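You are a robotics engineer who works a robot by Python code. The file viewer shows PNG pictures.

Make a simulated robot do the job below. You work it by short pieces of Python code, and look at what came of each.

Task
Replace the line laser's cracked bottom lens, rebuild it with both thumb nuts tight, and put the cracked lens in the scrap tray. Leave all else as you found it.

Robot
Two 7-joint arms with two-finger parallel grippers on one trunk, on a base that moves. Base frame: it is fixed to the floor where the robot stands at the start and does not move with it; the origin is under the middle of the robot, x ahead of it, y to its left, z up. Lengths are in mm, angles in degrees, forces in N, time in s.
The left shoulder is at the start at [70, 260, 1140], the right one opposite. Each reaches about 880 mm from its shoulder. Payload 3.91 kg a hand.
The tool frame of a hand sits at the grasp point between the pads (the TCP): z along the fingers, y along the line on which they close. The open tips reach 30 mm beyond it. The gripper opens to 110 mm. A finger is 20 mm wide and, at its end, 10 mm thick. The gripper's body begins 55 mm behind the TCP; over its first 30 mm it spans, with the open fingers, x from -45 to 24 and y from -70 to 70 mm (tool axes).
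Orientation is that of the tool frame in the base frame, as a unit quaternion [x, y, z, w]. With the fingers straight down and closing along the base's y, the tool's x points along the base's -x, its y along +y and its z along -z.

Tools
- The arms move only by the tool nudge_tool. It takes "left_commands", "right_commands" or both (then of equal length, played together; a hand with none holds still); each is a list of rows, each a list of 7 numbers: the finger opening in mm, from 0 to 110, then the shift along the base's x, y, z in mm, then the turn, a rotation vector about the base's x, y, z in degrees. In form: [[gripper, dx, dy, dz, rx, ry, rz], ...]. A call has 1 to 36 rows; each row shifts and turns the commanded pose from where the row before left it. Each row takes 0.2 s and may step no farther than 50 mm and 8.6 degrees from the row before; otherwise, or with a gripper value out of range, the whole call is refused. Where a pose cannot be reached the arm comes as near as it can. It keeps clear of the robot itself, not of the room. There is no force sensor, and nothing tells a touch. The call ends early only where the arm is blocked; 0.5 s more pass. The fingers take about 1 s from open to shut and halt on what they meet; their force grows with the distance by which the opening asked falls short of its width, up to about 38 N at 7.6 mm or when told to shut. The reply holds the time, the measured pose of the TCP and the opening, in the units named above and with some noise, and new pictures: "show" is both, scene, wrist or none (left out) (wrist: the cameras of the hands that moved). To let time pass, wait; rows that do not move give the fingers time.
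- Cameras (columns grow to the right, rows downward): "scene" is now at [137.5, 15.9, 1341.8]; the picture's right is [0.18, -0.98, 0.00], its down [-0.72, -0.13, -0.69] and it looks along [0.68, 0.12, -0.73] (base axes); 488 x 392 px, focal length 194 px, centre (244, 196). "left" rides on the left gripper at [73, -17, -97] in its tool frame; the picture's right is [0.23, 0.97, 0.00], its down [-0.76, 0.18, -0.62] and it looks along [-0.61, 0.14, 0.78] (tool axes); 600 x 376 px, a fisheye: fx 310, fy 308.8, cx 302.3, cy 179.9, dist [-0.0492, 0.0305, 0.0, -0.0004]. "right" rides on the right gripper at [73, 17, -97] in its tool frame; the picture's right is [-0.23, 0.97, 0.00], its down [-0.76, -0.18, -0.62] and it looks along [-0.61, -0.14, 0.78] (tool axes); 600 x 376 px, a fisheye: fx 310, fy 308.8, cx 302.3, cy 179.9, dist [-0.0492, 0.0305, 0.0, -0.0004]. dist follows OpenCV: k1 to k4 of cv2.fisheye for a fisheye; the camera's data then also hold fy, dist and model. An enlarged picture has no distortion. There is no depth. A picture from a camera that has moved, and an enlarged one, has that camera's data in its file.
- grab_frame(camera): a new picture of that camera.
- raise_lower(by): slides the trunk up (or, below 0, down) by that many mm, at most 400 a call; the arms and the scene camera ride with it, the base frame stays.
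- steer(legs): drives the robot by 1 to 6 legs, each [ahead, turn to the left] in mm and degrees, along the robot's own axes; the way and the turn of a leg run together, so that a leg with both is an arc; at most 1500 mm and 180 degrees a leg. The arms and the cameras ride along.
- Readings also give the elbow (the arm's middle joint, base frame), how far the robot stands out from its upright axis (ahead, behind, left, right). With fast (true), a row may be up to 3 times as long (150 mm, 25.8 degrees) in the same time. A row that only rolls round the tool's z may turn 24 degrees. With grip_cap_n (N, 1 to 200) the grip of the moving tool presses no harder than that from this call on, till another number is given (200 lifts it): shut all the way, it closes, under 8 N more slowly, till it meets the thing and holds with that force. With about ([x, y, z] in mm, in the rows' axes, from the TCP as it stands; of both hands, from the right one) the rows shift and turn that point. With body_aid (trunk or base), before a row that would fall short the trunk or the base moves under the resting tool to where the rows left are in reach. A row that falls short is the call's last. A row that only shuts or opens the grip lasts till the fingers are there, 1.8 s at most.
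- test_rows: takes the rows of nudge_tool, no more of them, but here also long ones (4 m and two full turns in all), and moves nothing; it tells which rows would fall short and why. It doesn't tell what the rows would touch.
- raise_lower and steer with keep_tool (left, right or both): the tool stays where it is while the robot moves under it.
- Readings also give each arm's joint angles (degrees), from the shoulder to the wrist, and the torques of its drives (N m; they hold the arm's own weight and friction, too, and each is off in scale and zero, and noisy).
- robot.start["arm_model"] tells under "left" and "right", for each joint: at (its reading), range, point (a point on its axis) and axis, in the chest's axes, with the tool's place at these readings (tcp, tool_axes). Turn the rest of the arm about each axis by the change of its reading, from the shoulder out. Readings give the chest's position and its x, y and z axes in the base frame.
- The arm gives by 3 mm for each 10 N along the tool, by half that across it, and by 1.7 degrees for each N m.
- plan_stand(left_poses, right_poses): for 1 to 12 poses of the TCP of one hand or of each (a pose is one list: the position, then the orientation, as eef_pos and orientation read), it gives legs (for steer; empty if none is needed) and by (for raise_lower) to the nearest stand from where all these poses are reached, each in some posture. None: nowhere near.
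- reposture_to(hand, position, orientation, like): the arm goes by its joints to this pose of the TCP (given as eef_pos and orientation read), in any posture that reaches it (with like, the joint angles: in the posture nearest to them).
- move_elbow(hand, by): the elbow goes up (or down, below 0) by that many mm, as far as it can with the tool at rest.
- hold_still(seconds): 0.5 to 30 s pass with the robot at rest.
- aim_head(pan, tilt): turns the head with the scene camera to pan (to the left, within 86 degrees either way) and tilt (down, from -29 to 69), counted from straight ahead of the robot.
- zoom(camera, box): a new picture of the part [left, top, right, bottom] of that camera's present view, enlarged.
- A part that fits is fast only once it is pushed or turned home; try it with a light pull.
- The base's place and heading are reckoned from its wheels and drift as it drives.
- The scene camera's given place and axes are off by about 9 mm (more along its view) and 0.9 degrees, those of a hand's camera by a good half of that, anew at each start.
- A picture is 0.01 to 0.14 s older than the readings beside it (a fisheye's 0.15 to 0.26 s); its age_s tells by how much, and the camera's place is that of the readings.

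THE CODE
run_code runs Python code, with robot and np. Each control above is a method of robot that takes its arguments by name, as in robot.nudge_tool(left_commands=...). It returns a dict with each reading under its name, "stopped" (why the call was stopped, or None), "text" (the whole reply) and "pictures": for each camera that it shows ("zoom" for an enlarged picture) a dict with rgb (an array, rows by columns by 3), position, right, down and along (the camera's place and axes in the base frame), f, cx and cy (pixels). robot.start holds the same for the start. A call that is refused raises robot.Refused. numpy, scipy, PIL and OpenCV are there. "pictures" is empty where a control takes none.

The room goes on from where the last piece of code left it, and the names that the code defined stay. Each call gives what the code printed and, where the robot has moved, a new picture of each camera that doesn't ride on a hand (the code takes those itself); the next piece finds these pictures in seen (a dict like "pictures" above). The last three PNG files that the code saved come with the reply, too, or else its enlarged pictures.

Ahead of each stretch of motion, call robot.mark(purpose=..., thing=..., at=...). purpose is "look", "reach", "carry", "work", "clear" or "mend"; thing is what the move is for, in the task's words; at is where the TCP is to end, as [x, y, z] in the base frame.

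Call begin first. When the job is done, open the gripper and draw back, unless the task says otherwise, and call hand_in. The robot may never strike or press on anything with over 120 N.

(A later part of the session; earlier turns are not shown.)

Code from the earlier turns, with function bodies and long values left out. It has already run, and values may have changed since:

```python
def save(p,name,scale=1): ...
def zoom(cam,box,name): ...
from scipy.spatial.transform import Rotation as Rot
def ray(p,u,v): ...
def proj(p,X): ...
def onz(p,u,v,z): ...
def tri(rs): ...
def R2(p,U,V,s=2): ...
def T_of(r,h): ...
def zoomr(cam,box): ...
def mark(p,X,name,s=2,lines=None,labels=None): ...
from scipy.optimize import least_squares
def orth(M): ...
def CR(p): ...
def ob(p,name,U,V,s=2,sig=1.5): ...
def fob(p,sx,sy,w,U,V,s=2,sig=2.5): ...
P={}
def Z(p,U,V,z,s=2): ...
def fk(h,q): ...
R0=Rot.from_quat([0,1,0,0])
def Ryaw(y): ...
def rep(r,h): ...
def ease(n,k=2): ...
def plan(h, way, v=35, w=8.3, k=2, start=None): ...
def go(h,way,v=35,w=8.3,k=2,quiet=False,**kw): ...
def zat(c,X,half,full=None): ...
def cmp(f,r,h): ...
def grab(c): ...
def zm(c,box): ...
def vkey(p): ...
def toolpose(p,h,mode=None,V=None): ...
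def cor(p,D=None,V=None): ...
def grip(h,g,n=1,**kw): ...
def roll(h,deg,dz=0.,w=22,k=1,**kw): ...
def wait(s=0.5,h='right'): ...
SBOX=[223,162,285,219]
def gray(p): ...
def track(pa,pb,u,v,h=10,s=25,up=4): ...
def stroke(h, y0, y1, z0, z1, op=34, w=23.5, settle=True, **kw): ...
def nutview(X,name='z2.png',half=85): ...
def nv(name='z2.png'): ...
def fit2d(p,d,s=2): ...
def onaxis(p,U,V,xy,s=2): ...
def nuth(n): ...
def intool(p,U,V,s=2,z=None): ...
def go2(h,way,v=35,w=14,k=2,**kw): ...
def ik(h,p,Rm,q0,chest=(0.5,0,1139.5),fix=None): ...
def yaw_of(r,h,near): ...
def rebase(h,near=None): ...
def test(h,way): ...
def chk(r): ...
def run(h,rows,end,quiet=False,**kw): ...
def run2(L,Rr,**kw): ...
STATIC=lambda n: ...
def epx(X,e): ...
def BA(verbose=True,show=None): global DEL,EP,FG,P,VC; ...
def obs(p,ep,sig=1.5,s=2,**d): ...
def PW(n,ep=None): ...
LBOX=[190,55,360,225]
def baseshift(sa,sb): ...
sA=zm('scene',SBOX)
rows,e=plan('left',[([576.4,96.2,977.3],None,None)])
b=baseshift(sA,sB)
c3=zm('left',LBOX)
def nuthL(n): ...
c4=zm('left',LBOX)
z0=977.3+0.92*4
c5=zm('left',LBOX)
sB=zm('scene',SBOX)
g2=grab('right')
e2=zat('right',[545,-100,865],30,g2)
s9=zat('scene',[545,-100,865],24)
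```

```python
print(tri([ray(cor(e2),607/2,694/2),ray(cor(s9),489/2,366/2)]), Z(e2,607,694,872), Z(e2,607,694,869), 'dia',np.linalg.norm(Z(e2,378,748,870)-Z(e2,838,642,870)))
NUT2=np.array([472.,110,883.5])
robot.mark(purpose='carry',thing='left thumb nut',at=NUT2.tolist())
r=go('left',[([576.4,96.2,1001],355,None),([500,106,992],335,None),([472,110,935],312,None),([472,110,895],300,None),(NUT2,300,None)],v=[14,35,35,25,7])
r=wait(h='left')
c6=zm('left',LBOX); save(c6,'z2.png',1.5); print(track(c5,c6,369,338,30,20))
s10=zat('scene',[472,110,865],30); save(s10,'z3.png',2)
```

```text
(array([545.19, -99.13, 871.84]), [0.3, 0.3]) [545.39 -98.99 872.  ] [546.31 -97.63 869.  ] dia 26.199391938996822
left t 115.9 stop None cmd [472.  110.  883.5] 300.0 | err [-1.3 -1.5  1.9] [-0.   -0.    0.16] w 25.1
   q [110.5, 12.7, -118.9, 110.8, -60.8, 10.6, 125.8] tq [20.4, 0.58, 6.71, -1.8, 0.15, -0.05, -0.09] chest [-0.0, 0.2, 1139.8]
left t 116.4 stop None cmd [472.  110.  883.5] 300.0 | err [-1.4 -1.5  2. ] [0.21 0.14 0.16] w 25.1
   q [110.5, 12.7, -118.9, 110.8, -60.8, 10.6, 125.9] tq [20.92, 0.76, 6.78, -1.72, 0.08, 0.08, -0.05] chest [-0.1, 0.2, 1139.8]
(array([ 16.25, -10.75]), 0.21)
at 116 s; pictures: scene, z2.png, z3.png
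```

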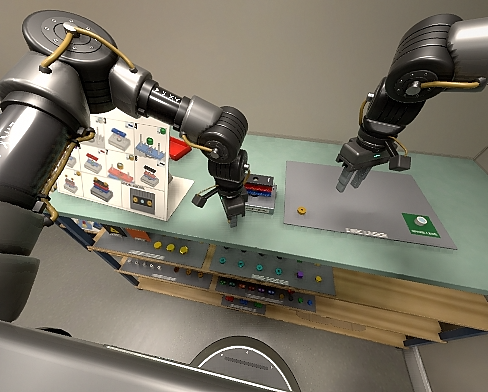

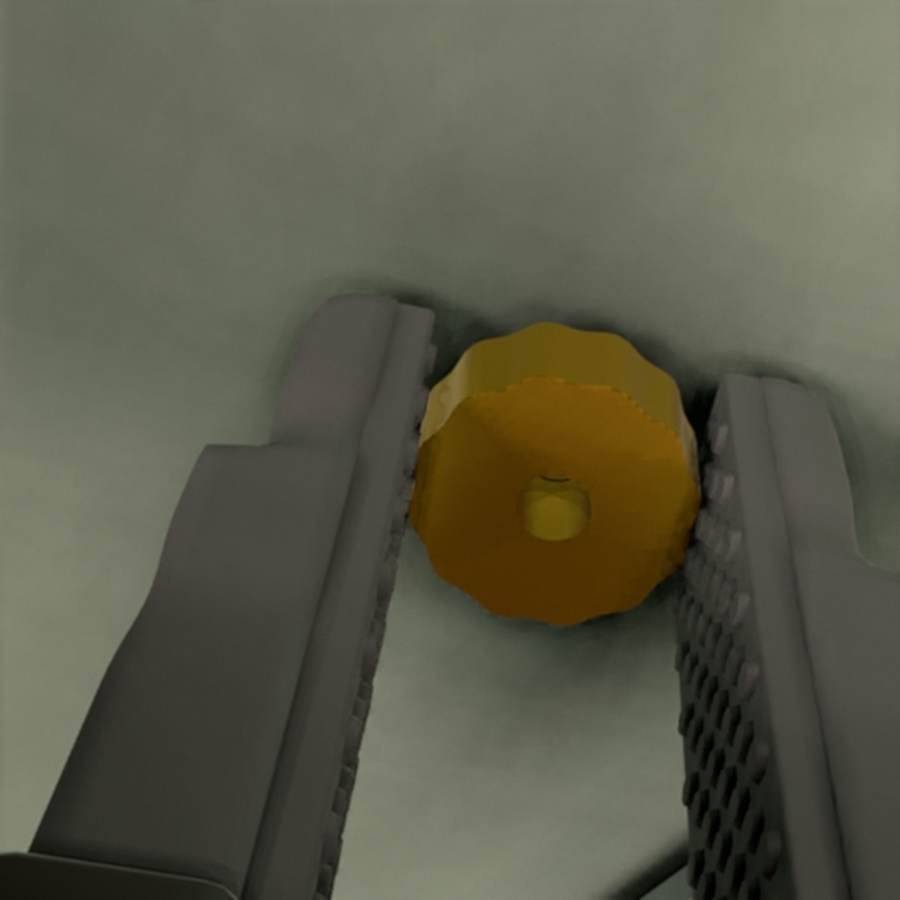

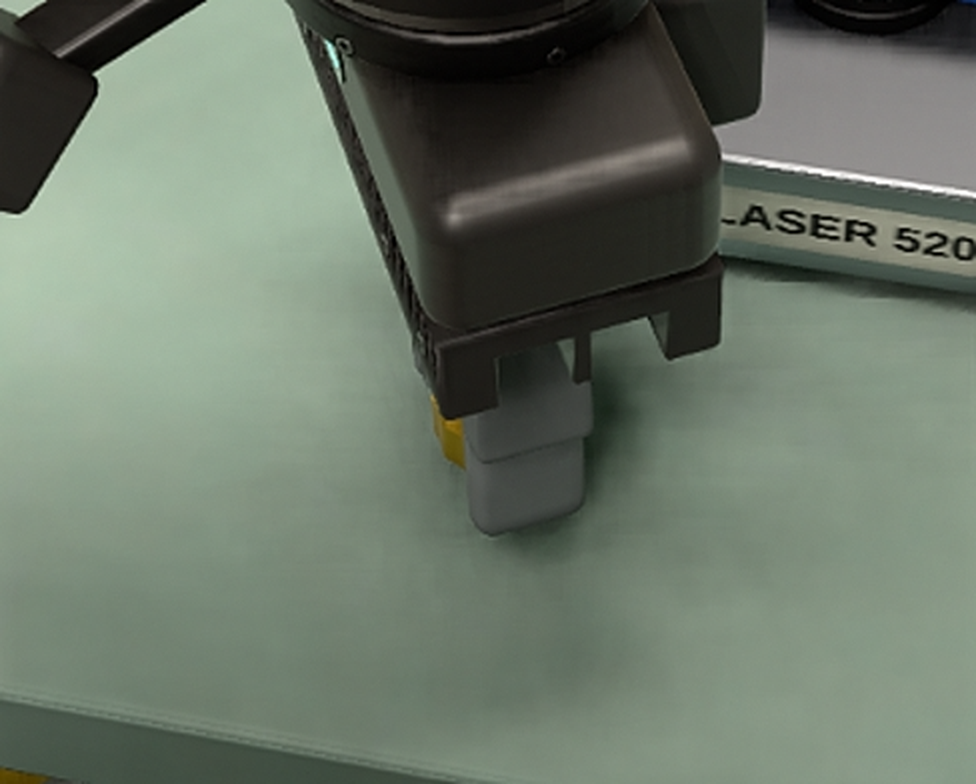

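```python
robot.mark(purpose='clear',thing='left thumb nut',at=[472,110,915])
r=grip('left',40)
c7=zm('left',LBOX); print('nut shift',track(c6,c7,369,338,60,20))
robot.mark(purpose='reach',thing='plate stack',at=[577,55.7,928.5])
r=go('left',[([472,110,915],298,40),([490,100,990],288,48),([560,62,1006],273,54),([577,56,998],269.85,54)],v=[20,35,35,20])
r=wait(h='left')
g4=grab('left'); cmp(g4,r,'left'); save(g4,'z1.png',2); c8=zm('left',[205,25,395,215]); mark(cor(c8),[PW(k) for k in P],'z2.png')
s10=zm('scene',[215,170,295,234]); save(s10,'z3.png',2)
```

```text
left t 117.0 stop None cmd [472.  110.  883.5] 300.0 | err [-1.2 -1.6  1.8] [0.21 0.14 0.16] w 40.0
   q [110.5, 12.7, -118.9, 110.7, -60.8, 10.6, 125.8] tq [20.1, 0.58, 6.67, -1.69, 0.04, 0.03, -0.02] chest [-0.2, 0.2, 1139.8]
nut shift (array([ 0.25, -8.  ]), 0.98)
left t 119.5 stop None cmd [577.  56. 998.] 269.9 | err [-1.  -0.2  1.2] [ 0.16  0.16 -0.09] w 53.9
   q [120.5, -0.5, -123.4, 78.0, -63.4, 36.8, 77.8] tq [22.51, 3.23, 5.47, -4.33, 0.11, -0.07, -0.05] chest [0.5, -0.1, 1139.9]
left t 120.0 stop None cmd [577.  56. 998.] 269.9 | err [-0.8 -0.5  1.1] [ 0.08  0.08 -0.09] w 53.9
   q [120.5, -0.5, -123.4, 78.0, -63.3, 36.7, 77.9] tq [21.68, 3.32, 5.4, -4.28, 0.03, -0.02, -0.04] chest [0.6, 0.1, 1139.9]
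pic-read world [0.77 0.13 0.48] tool [ 0.13  0.77 -0.48] rot [-0.06 -0.06 -0.01]
at 120 s; pictures: scene, z1.png, z2.png, z3.png
```

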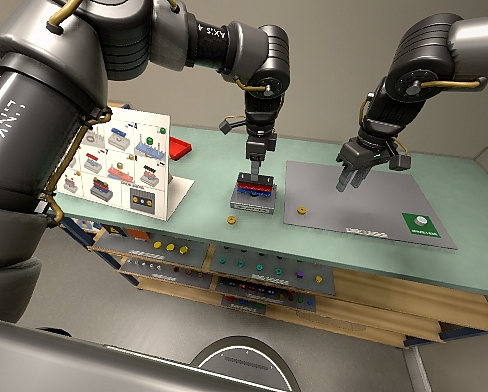

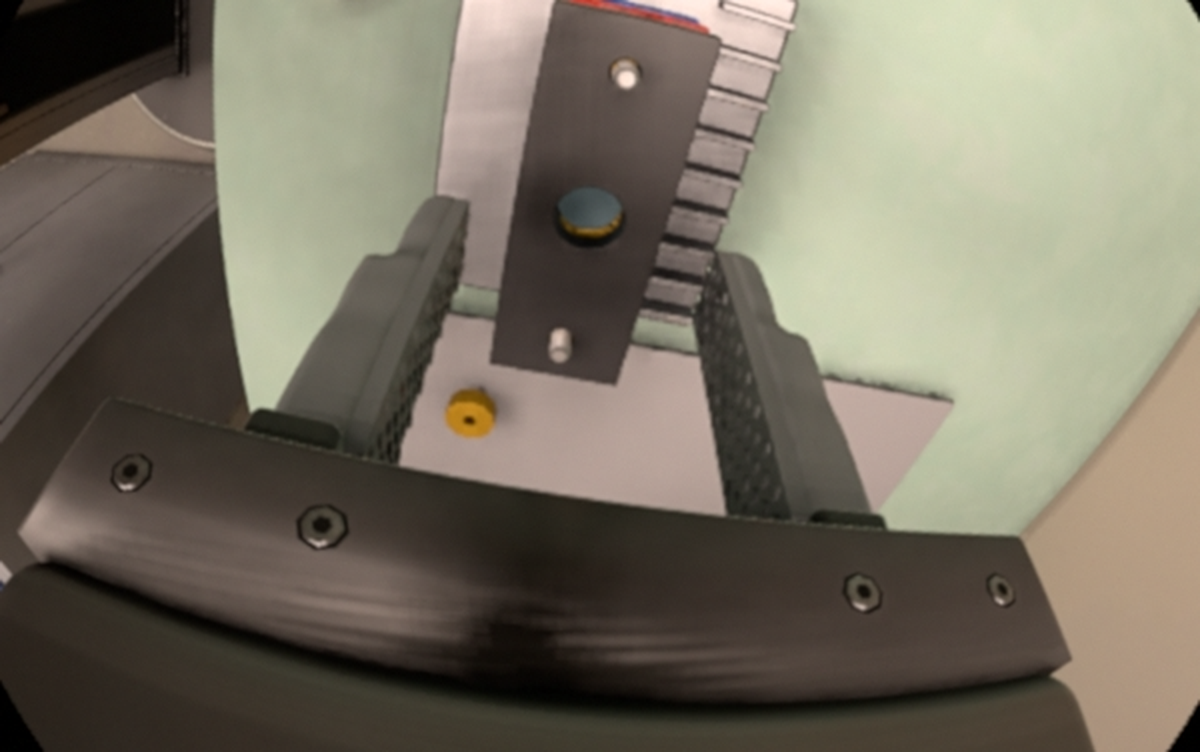

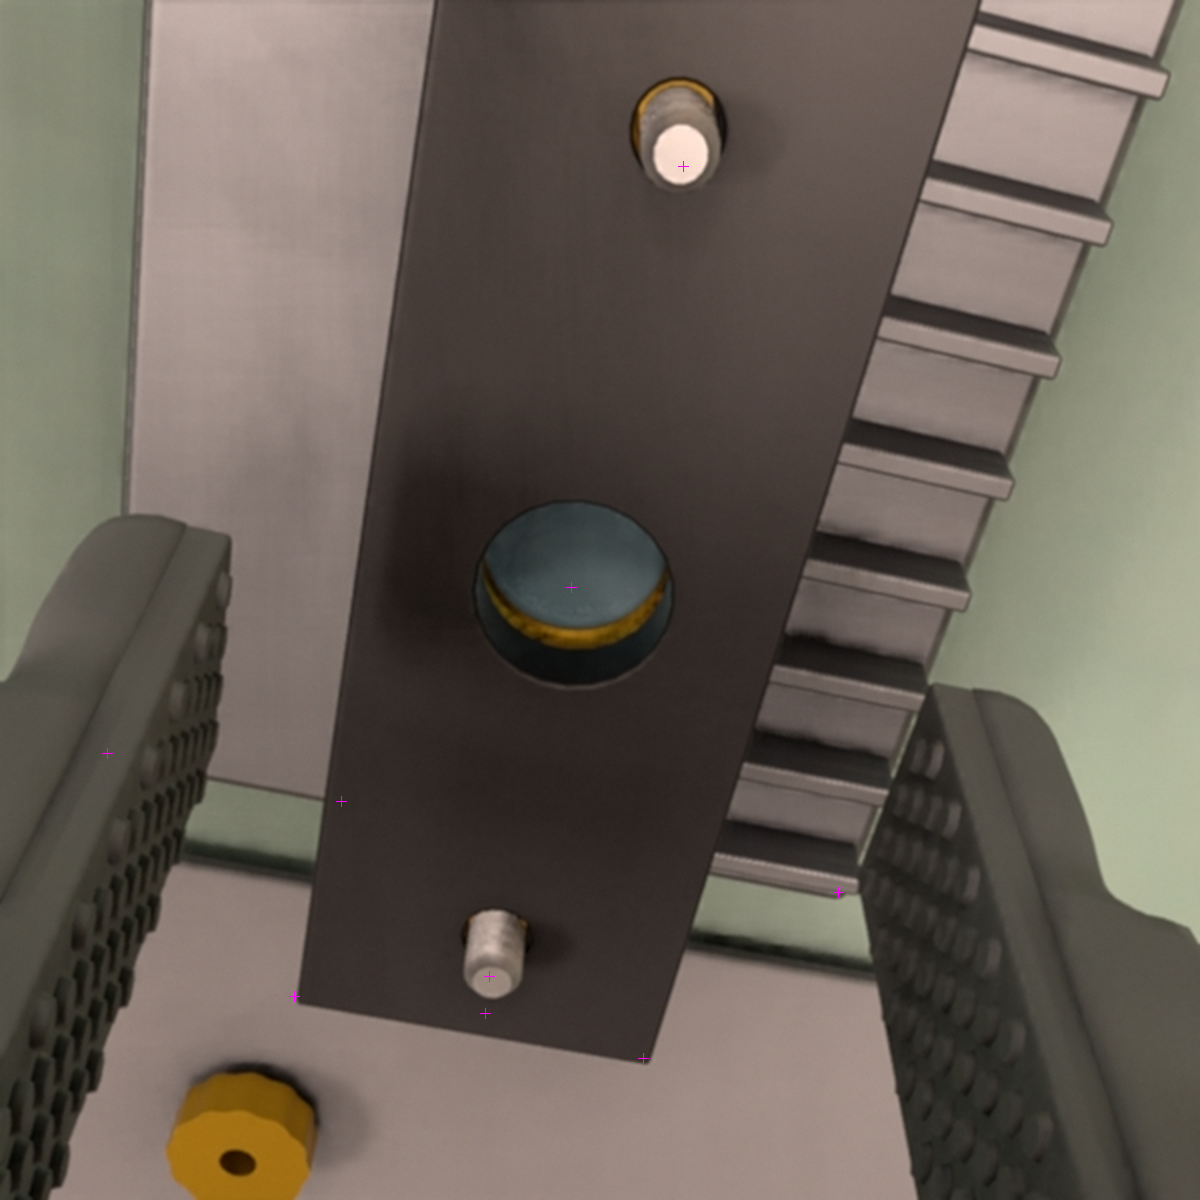

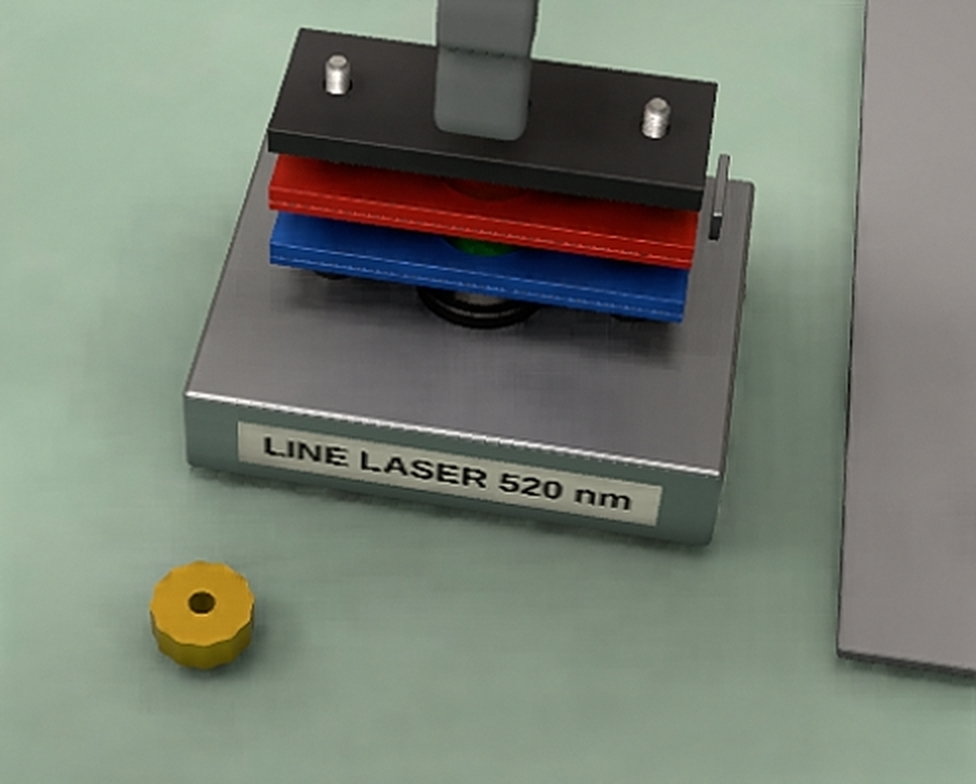

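```python
obs(c8,2,hole=(574,594),postL=(680.5,154),postR=(493,981),blackTFR=(298,1002),blackTRR=(649,1063),w_nut1=(238,1162))
obs(g4,2,blackTRL=(720,39))
obs(s10,2,postL=(337,62),postR=(657,104),blackTFL=(269,128),blackTFR=(701,189),blackTRL=(301,29),blackTRR=(718,84),baseTFL=(185,392),baseTFR=(722,474),matFL=(838,652))
obs(e2,2,sig=3,w_nut1=(607,694))
fob(c8,1,-1,53.9,232,535);fob(c8,1,1,53.9,929,683)
BA(show=['postL','postR','hole','w_nut1','blackTFL','blackTFR','blackTRL','blackTRR'])
t,R=toolpose(c8,'left')
for n in ('postL','postR','hole','blackTFL','blackTFR','blackTRL','blackTRR'): print(n,PW(n),R.T@(PW(n)-t))
print(Rot.from_matrix(R).as_euler('zyx',degrees=True))
```

```text
cost 70.7 {'scene': array([ 2.65,  2.19, -3.26, -0.32,  0.17, -0.76]), 'left': array([ 5.1 ,  1.42,  8.56, -0.13, -0.42,  0.2 ]), 'right': array([ 0.15,  0.78, -6.98, -0.71,  0.2 ,  0.46])} [ 9.73  0.75 30.01] {0: array([0., 0., 0.]), 1: array([-0.04, -0.41,  0.32]), 2: array([ 0.06, -0.31,  0.48])}
left [ 351.4  160.6 1086. ] fit-pic [ 0.2   0.73 -0.3 ] fit-read [-0.49 -0.3   1.03] rot [ 0.02 -0.03 -0.01]
right [ 358.8 -145.8 1025.7] fit-pic [ 0.4  -0.29  0.97] fit-read [ 0.62 -0.01 -0.36] rot [ 0.02 -0.03 -0.  ]
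right [ 575.5   14.3 1035.4] fit-pic [ 0.26 -2.59  0.17] fit-read [-1.56 -1.36 -0.25] rot [-0.05 -0.    0.85]
right [ 577.1   17.9 1009.5] fit-pic [-0.22  0.07  0.66] fit-read [ 0.25 -0.45  0.3 ] rot [-0.02  0.01  0.11]
right [576.2  17.  978.9] fit-pic [-0.05 -0.94  1.02] fit-read [-0.39  0.56 -0.59] rot [ 0.09 -0.05 -0.22]
left [ 576.9   95.  1024.4] fit-pic [0.51 0.47 0.3 ] fit-read [ 0.15 -0.41 -0.05] rot [-0.02 -0.02  0.09]
right [ 575.5   75.2 1008.7] fit-pic [ 0.22 -0.32 -0.63] fit-read [-0.84  1.15  0.31] rot [-0.01  0.01  0.02]
right [ 545.  -188.7 1014.7] fit-pic [-0.25 -0.11  0.63] fit-read [-0.12  0.71 -0.9 ] rot [-0.01  0.02 -0.06]
left [577.8  96.2 977.5] fit-pic [ 0.26 -0.88 -1.02] fit-read [ 0.29 -0.92 -0.29] rot [ 0.   -0.01 -0.01]
left [576.7  56.1 999.5] fit-pic [-0.99  0.37 -0.56] fit-read [0.54 0.63 0.41] rot [ 0.02  0.   -0.06]
right [ 545.5 -188.8 1015. ] fit-pic [-0.03 -0.42  0.77] fit-read [ 0.12  0.4  -0.76] rot [-0. -0. -0.]
{'postL': [577.1, 96.1, 953.9], 'postR': [576.3, 16.2, 954.0], 'hole': [576.7, 56.2, 945.9], 'w_nut1': [545.4, -99.3, 872.5], 'blackTFL': [557.6, 110.2, 946.2], 'blackTFR': [556.5, 2.8, 946.4], 'blackTRL': [597.1, 109.7, 946.1], 'blackTRR': [595.8, 2.4, 946.5]}
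[(('scene', 'blueTFL'), array([0.4, 2. ])), (('right', 'baseTFL'), array([-0.1,  2. ])), (('left', 'blackTRL'), array([2.2, 0.7])), (('left', (-1.0, 1.0, 44.3)), array([ 0.7, -2.3])), (('left', (-1.0, 1.0, 34.9)), array([ 1.3, -5.1]))]
postL [576.86  95.74 953.86] [39.58 -0.08 45.67]
postR [576.74  15.87 954.01] [-40.3    0.25  45.47]
hole [576.74  55.88 945.92] [-0.3   0.03 53.58]
blackTFL [557.24 109.68 946.17] [ 53.4  -19.77  53.39]
blackTFR [556.98   2.34 946.4 ] [-53.94 -19.43  53.08]
blackTRL [596.7  109.57 946.12] [53.51 19.69 53.41]
blackTRR [596.31   2.2  946.45] [-53.86  19.9   53.01]
[ -89.68   -0.03 -179.96]
at 120 s; pictures: none, as the robot has not moved
```

```python
r=go('left',[([577,55.8,927.2],270.1,52)],v=18)
r=wait(h='left')
g5=grab('left'); cmp(g5,r,'left'); save(g5,'z1.png',2); c9=zm('left',[170,20,430,280]); mark(cor(c9),[PW(k) for k in P],'z2.png')
s11=zm('scene',SBOX); save(s11,'z3.png',2)
```

```text
left t 121.5 stop None cmd [577.   55.8 927.2] 270.1 | err [ 0.2 -0.7  1.7] [0.16 0.16 0.14] w 52.5
   q [113.8, -0.4, -125.1, 79.5, -59.3, 29.7, 80.8] tq [23.1, 2.21, 5.37, -3.68, 0.13, -0.02, -0.07] chest [0.6, -0.2, 1139.2]
left t 122.0 stop None cmd [577.   55.8 927.2] 270.1 | err [-0.1  0.8  2.8] [0.16 0.16 0.14] w 52.5
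   q [113.8, -0.4, -125.1, 79.7, -59.3, 29.6, 81.0] tq [22.36, 3.44, 5.41, -3.57, 0.09, 0.05, -0.09] chest [0.5, -0.2, 1139.2]
pic-read world [-0.04 -0.72  0.19] tool [-0.72 -0.04 -0.19] rot [-0.1  -0.06 -0.09]
at 122 s; pictures: scene, z1.png, z2.png, z3.png
```

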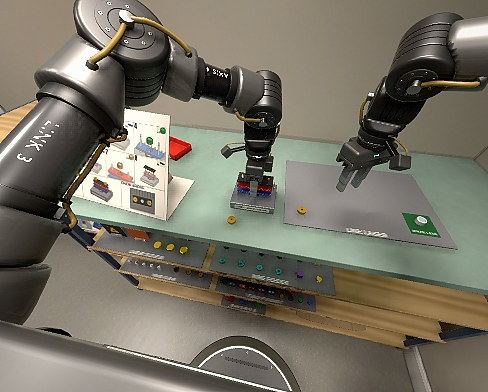

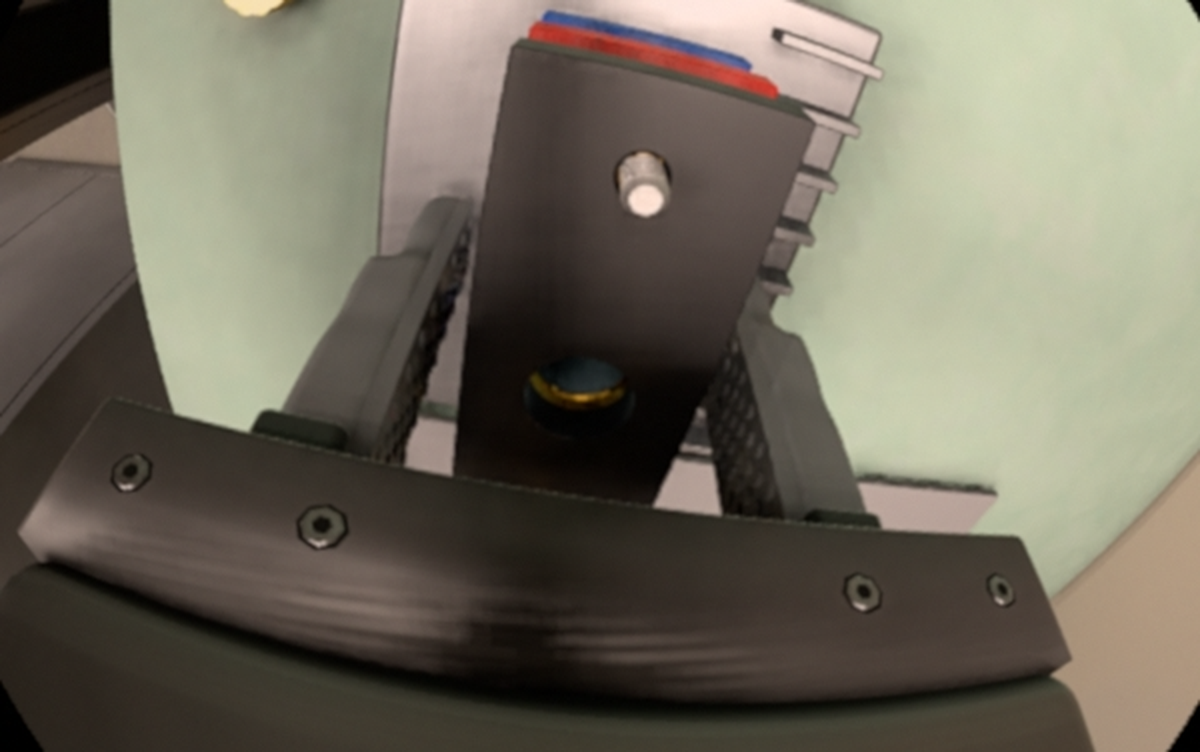

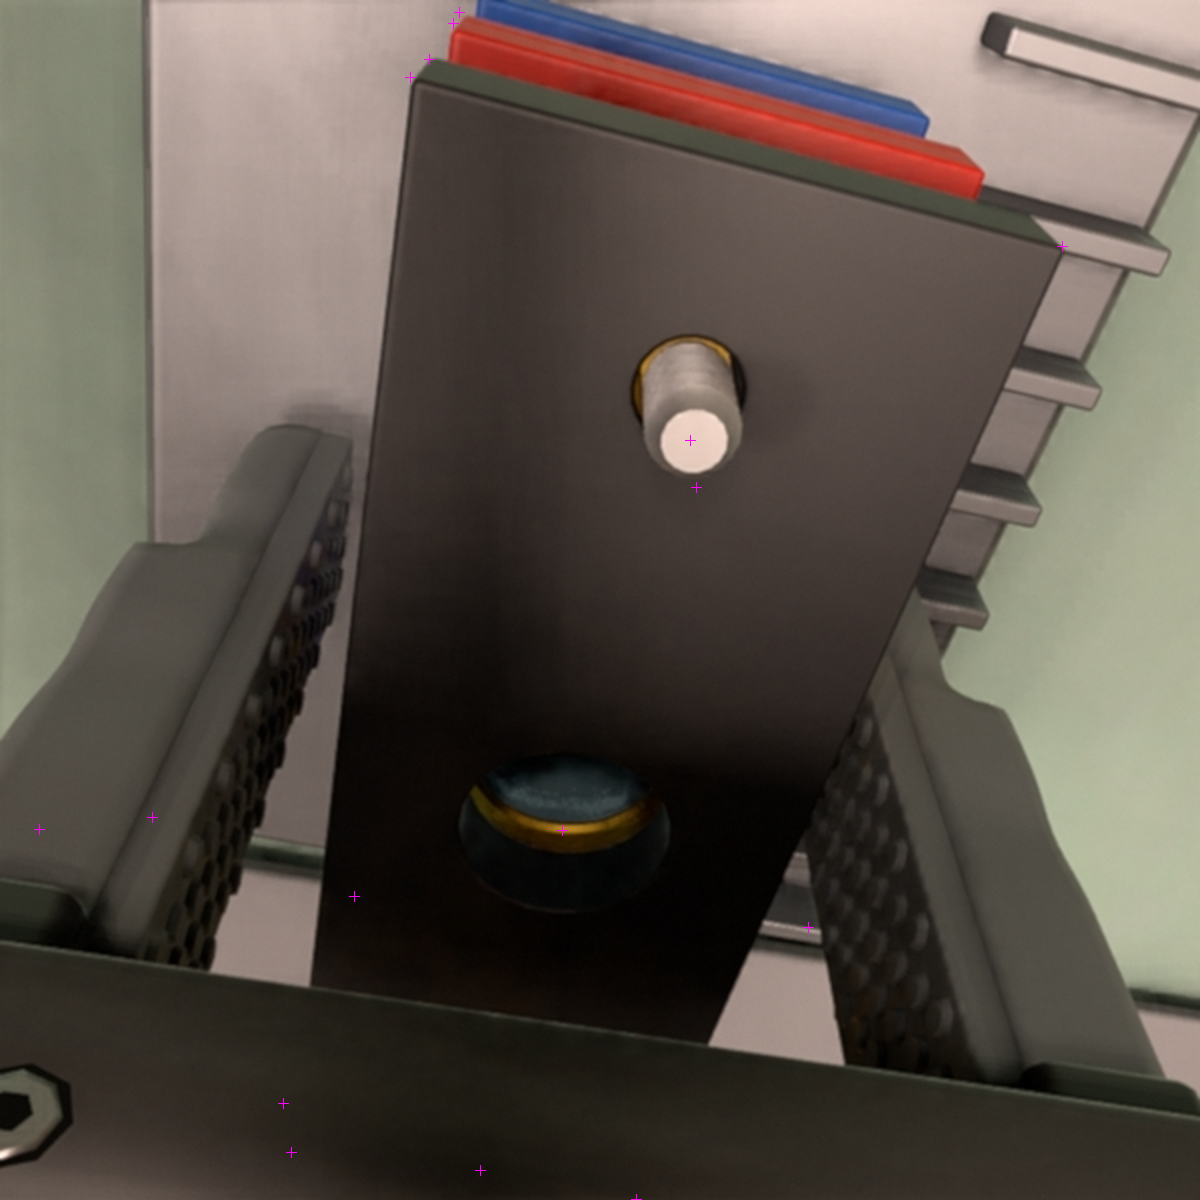

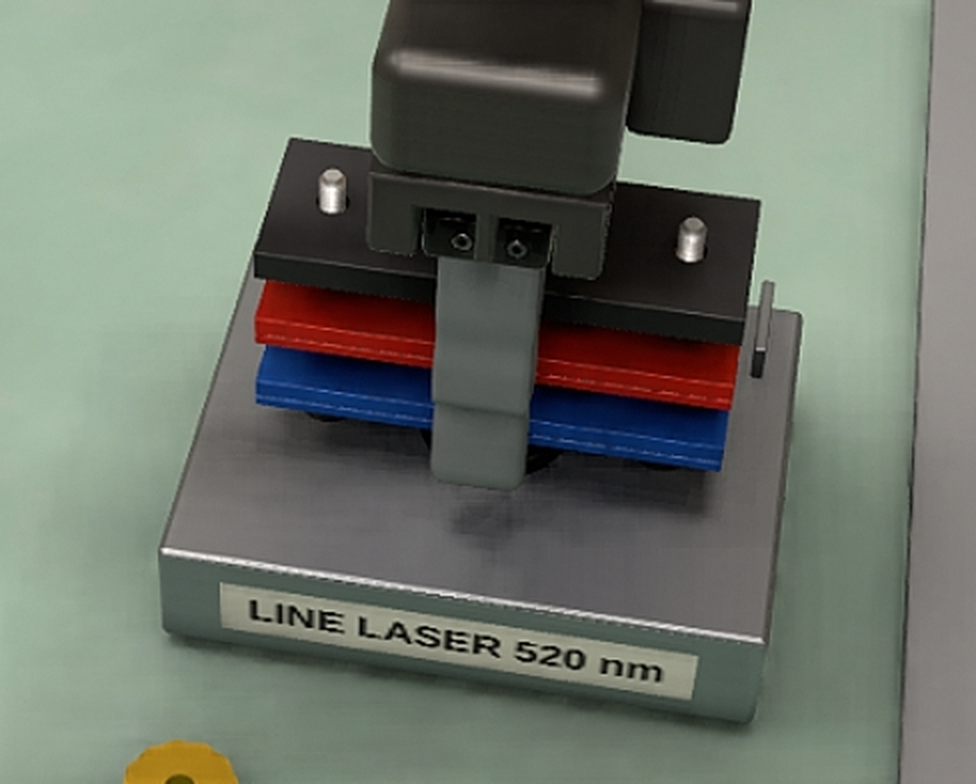

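```python
def pnp(items,prior=(3,.15,1.5),verbose=True):
    # items: list of (picture, {name or xyz:(U,V)}, sigma) from one stop; returns the tool pose in the world of PW
    p0=items[0][0];h=p0['cam'];k=vkey(p0)
    def f(e):
        res=[]
        for p,d,sg in items:
            X=np.array([PW(n) if isinstance(n,str) else n for n in d]);uv=(np.array(list(d.values()))+.5)/2-.5
            res.append(((proj(cor(p,None,{vkey(p):e}),X)-uv)*2/sg).ravel())
        return np.concatenate(res+[e[:3]/prior[0],e[3:5]/prior[1],e[5:]/prior[2]])
    s=least_squares(f,np.zeros(6)); t,R=toolpose(p0,h,None,{k:s.x})
    if verbose: print('corr',s.x.round(2),'res',s.fun[:-6].round(1),'tcp',t.round(2),'yaw',(Rot.from_matrix(R)*R0.inv()).as_euler('zyx',degrees=True).round(2))
    return t,R
t,R=pnp([(c9,dict(postL=(694,441),blackTFL=(413,82),blackTRL=(1064,250),hole=(565,833),redTFL=(453,29)),2)])
for n in ('postL','postR','hole','blueBFL'): print(n,R.T@(PW(n)-t))
```

```text
corr [-0.28  0.18 -0.02  0.06 -0.04 -0.16] res [-0.6  1.2 -0.1  0.  -0.2 -0.6  0.2 -0.1  0.9 -0.6] tcp [576.58  56.06 930.17] yaw [-90.     0.06   0.13]
postL [ 39.74   0.25 -23.6 ]
postR [-40.14   0.13 -23.93]
hole [ -0.15   0.14 -15.75]
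blueBFL [ 53.36 -19.84  30.7 ]
at 122 s; pictures: none, as the robot has not moved
```

```python
LB2=[170,0,450,280]
robot.mark(purpose='carry',thing='plate stack',at=[470,175,1010])
rows,e=plan('left',[([577,55.8,926.0],None,None)]); e['g']=0
r=run('left',rows+[[0]*7],e,grip_cap_n=38)
r=wait(h='left')
d0=zm('left',LB2); mark(cor(d0),[PW(k) for k in P],'z1.png'); sC=zm('scene',SBOX); eC=zm('right',[455,140,545,230])
r=go('left',[([577,55.8,936],None,None)],v=4)
r=wait(h='left')
d1=zm('left',LB2); save(d1,'z2.png',2); sD=zm('scene',SBOX); save(sD,'z3.png',2); print(baseshift(sC,sD),baseshift(s11,sC))
```

```text
left t 122.8 stop None cmd [577.   55.8 926. ] 270.1 | err [ 0.1 -0.7  1.9] [0.16 0.16 0.14] w 40.1
   q [113.7, -0.4, -125.1, 79.5, -59.3, 29.6, 80.9] tq [22.56, 2.09, 5.29, -4.09, -0.02, 0.06, -0.06] chest [0.3, -0.1, 1139.2]
left t 123.3 stop None cmd [577.   55.8 926. ] 270.1 | err [ 0.2 -0.7  1.9] [0.16 0.16 0.14] w 40.1
   q [113.7, -0.4, -125.1, 79.5, -59.3, 29.6, 80.9] tq [22.6, 2.78, 5.75, -3.51, 0.25, -0.13, -0.11] chest [0.3, -0.1, 1139.2]
left t 124.5 stop None cmd [577.   55.8 936. ] 270.1 | err [0.7 0.1 1.5] [0.16 0.16 0.14] w 40.1
   q [114.6, -0.4, -124.6, 79.6, -59.9, 30.3, 80.7] tq [23.85, 2.99, 6.07, -3.5, 0.21, 0.12, 0.01] chest [0.7, 0.0, 1139.2]
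left t 125.0 stop None cmd [577.   55.8 936. ] 270.1 | err [0.7 0.1 1.6] [0.08 0.24 0.14] w 40.1
   q [114.6, -0.3, -124.6, 79.6, -59.9, 30.4, 80.7] tq [23.3, 2.46, 6.06, -4.04, 0.11, 0.12, -0.05] chest [0.7, -0.1, 1139.2]
[([0.0, 0.25], 0.99), ([0.0, 0.25], 0.99), ([0.0, 0.25], 0.97)] [([0.0, 0.0], 1.0), ([0.0, 0.0], 1.0), ([0.25, 0.0], 0.99)]
at 125 s; pictures: scene, z1.png, z2.png, z3.png
```

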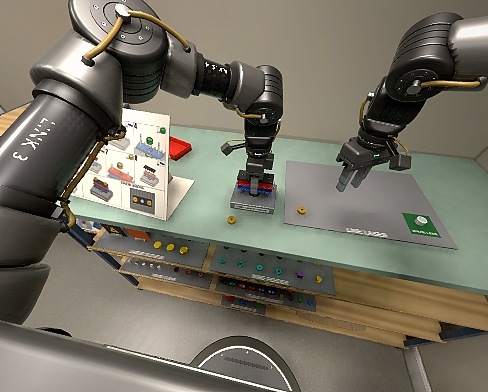

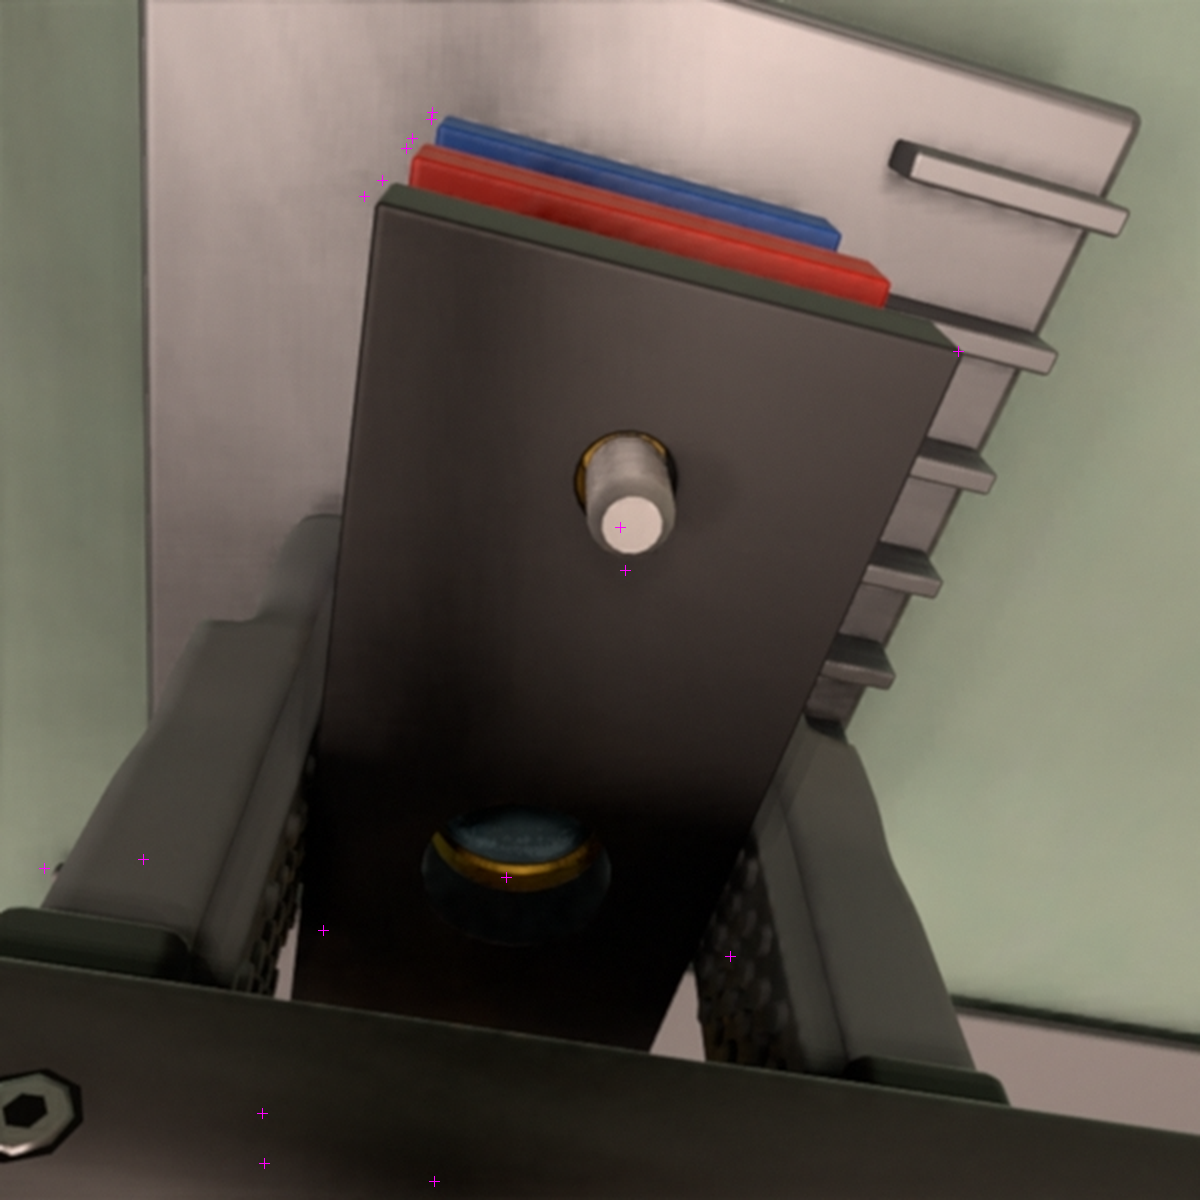

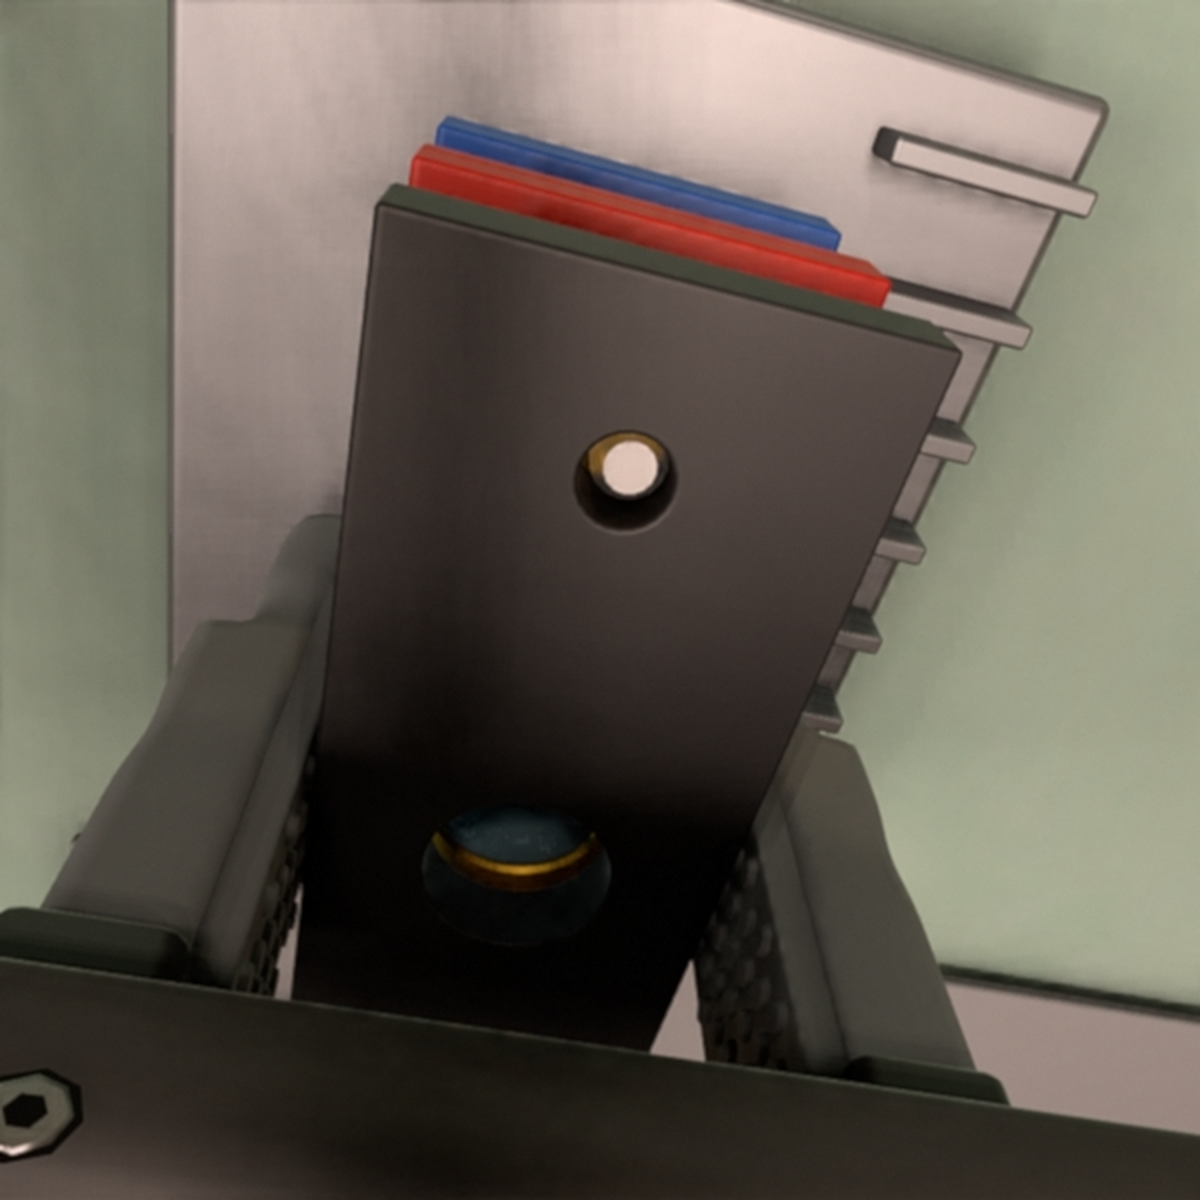

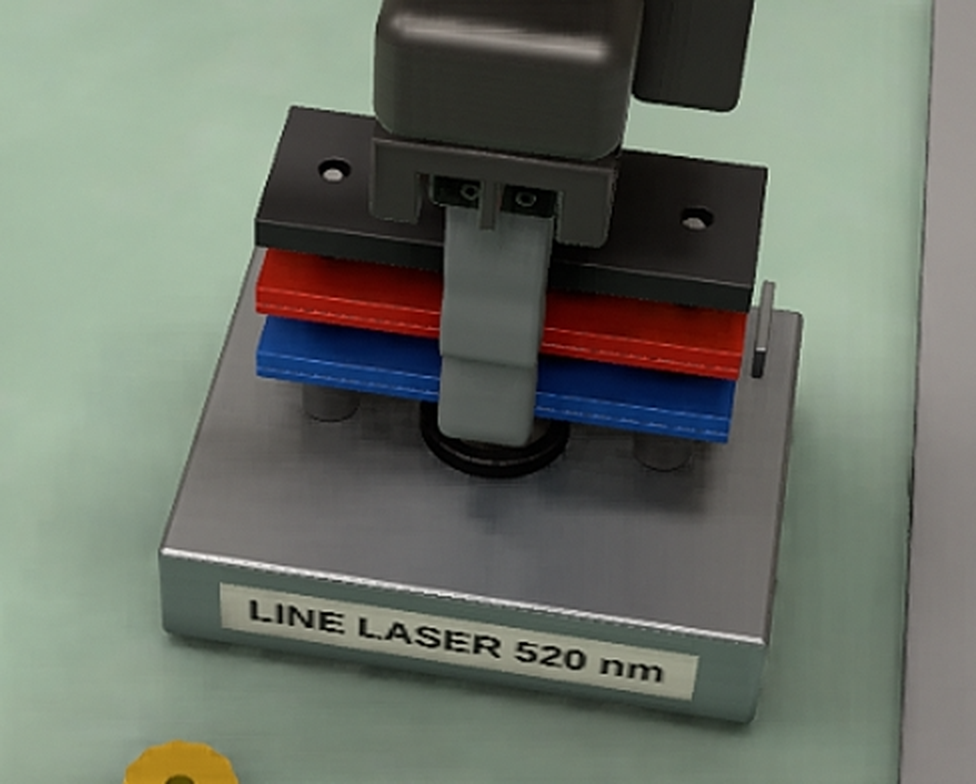

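```python
r=go('left',[([577,55.8,976.5],None,None)],v=8)
r=wait(h='left')
T_full=grab('left'); save(T_full,'z1.png',2); T_d=zm('left',LB2); mark(cor(T_d),[PW(k) for k in P],'z2.png')
SB2=[216,145,296,219]; T_s=zm('scene',SB2); save(T_s,'z3.png',2); T_r=zm('right',[470,150,600,280]); T_read=T_of(r,'left')
print('plates in hand',track(d1,T_d,200,100,14,10),track(d1,T_d,212,80,10,10),track(d1,T_d,224,66,8,10))
print(baseshift(sC,zm('scene',SBOX)))
```

```text
left t 127.0 stop None cmd [577.   55.8 976.5] 270.1 | err [1.2 0.  2.5] [0.16 0.16 0.14] w 40.1
   q [119.0, -0.7, -124.7, 78.9, -61.0, 35.1, 79.9] tq [23.33, 2.83, 5.32, -4.81, 0.0, 0.09, -0.1] chest [-0.3, -0.6, 1139.7]
left t 127.5 stop None cmd [577.   55.8 976.5] 270.1 | err [1.4 0.  2.5] [0.16 0.16 0.14] w 40.1
   q [119.0, -0.7, -124.7, 78.9, -61.0, 35.0, 79.9] tq [22.73, 3.86, 5.57, -4.54, 0.08, 0.03, -0.11] chest [-0.2, -0.6, 1139.7]
plates in hand (array([0., 0.]), 1.0) (array([0., 0.]), 0.99) (array([0., 0.]), 0.99)
[([-0.25, 1.25], 0.98), ([0.0, 1.25], 0.99), ([-0.25, 1.25], 0.97)]
at 128 s; pictures: scene, z1.png, z2.png, z3.png
```

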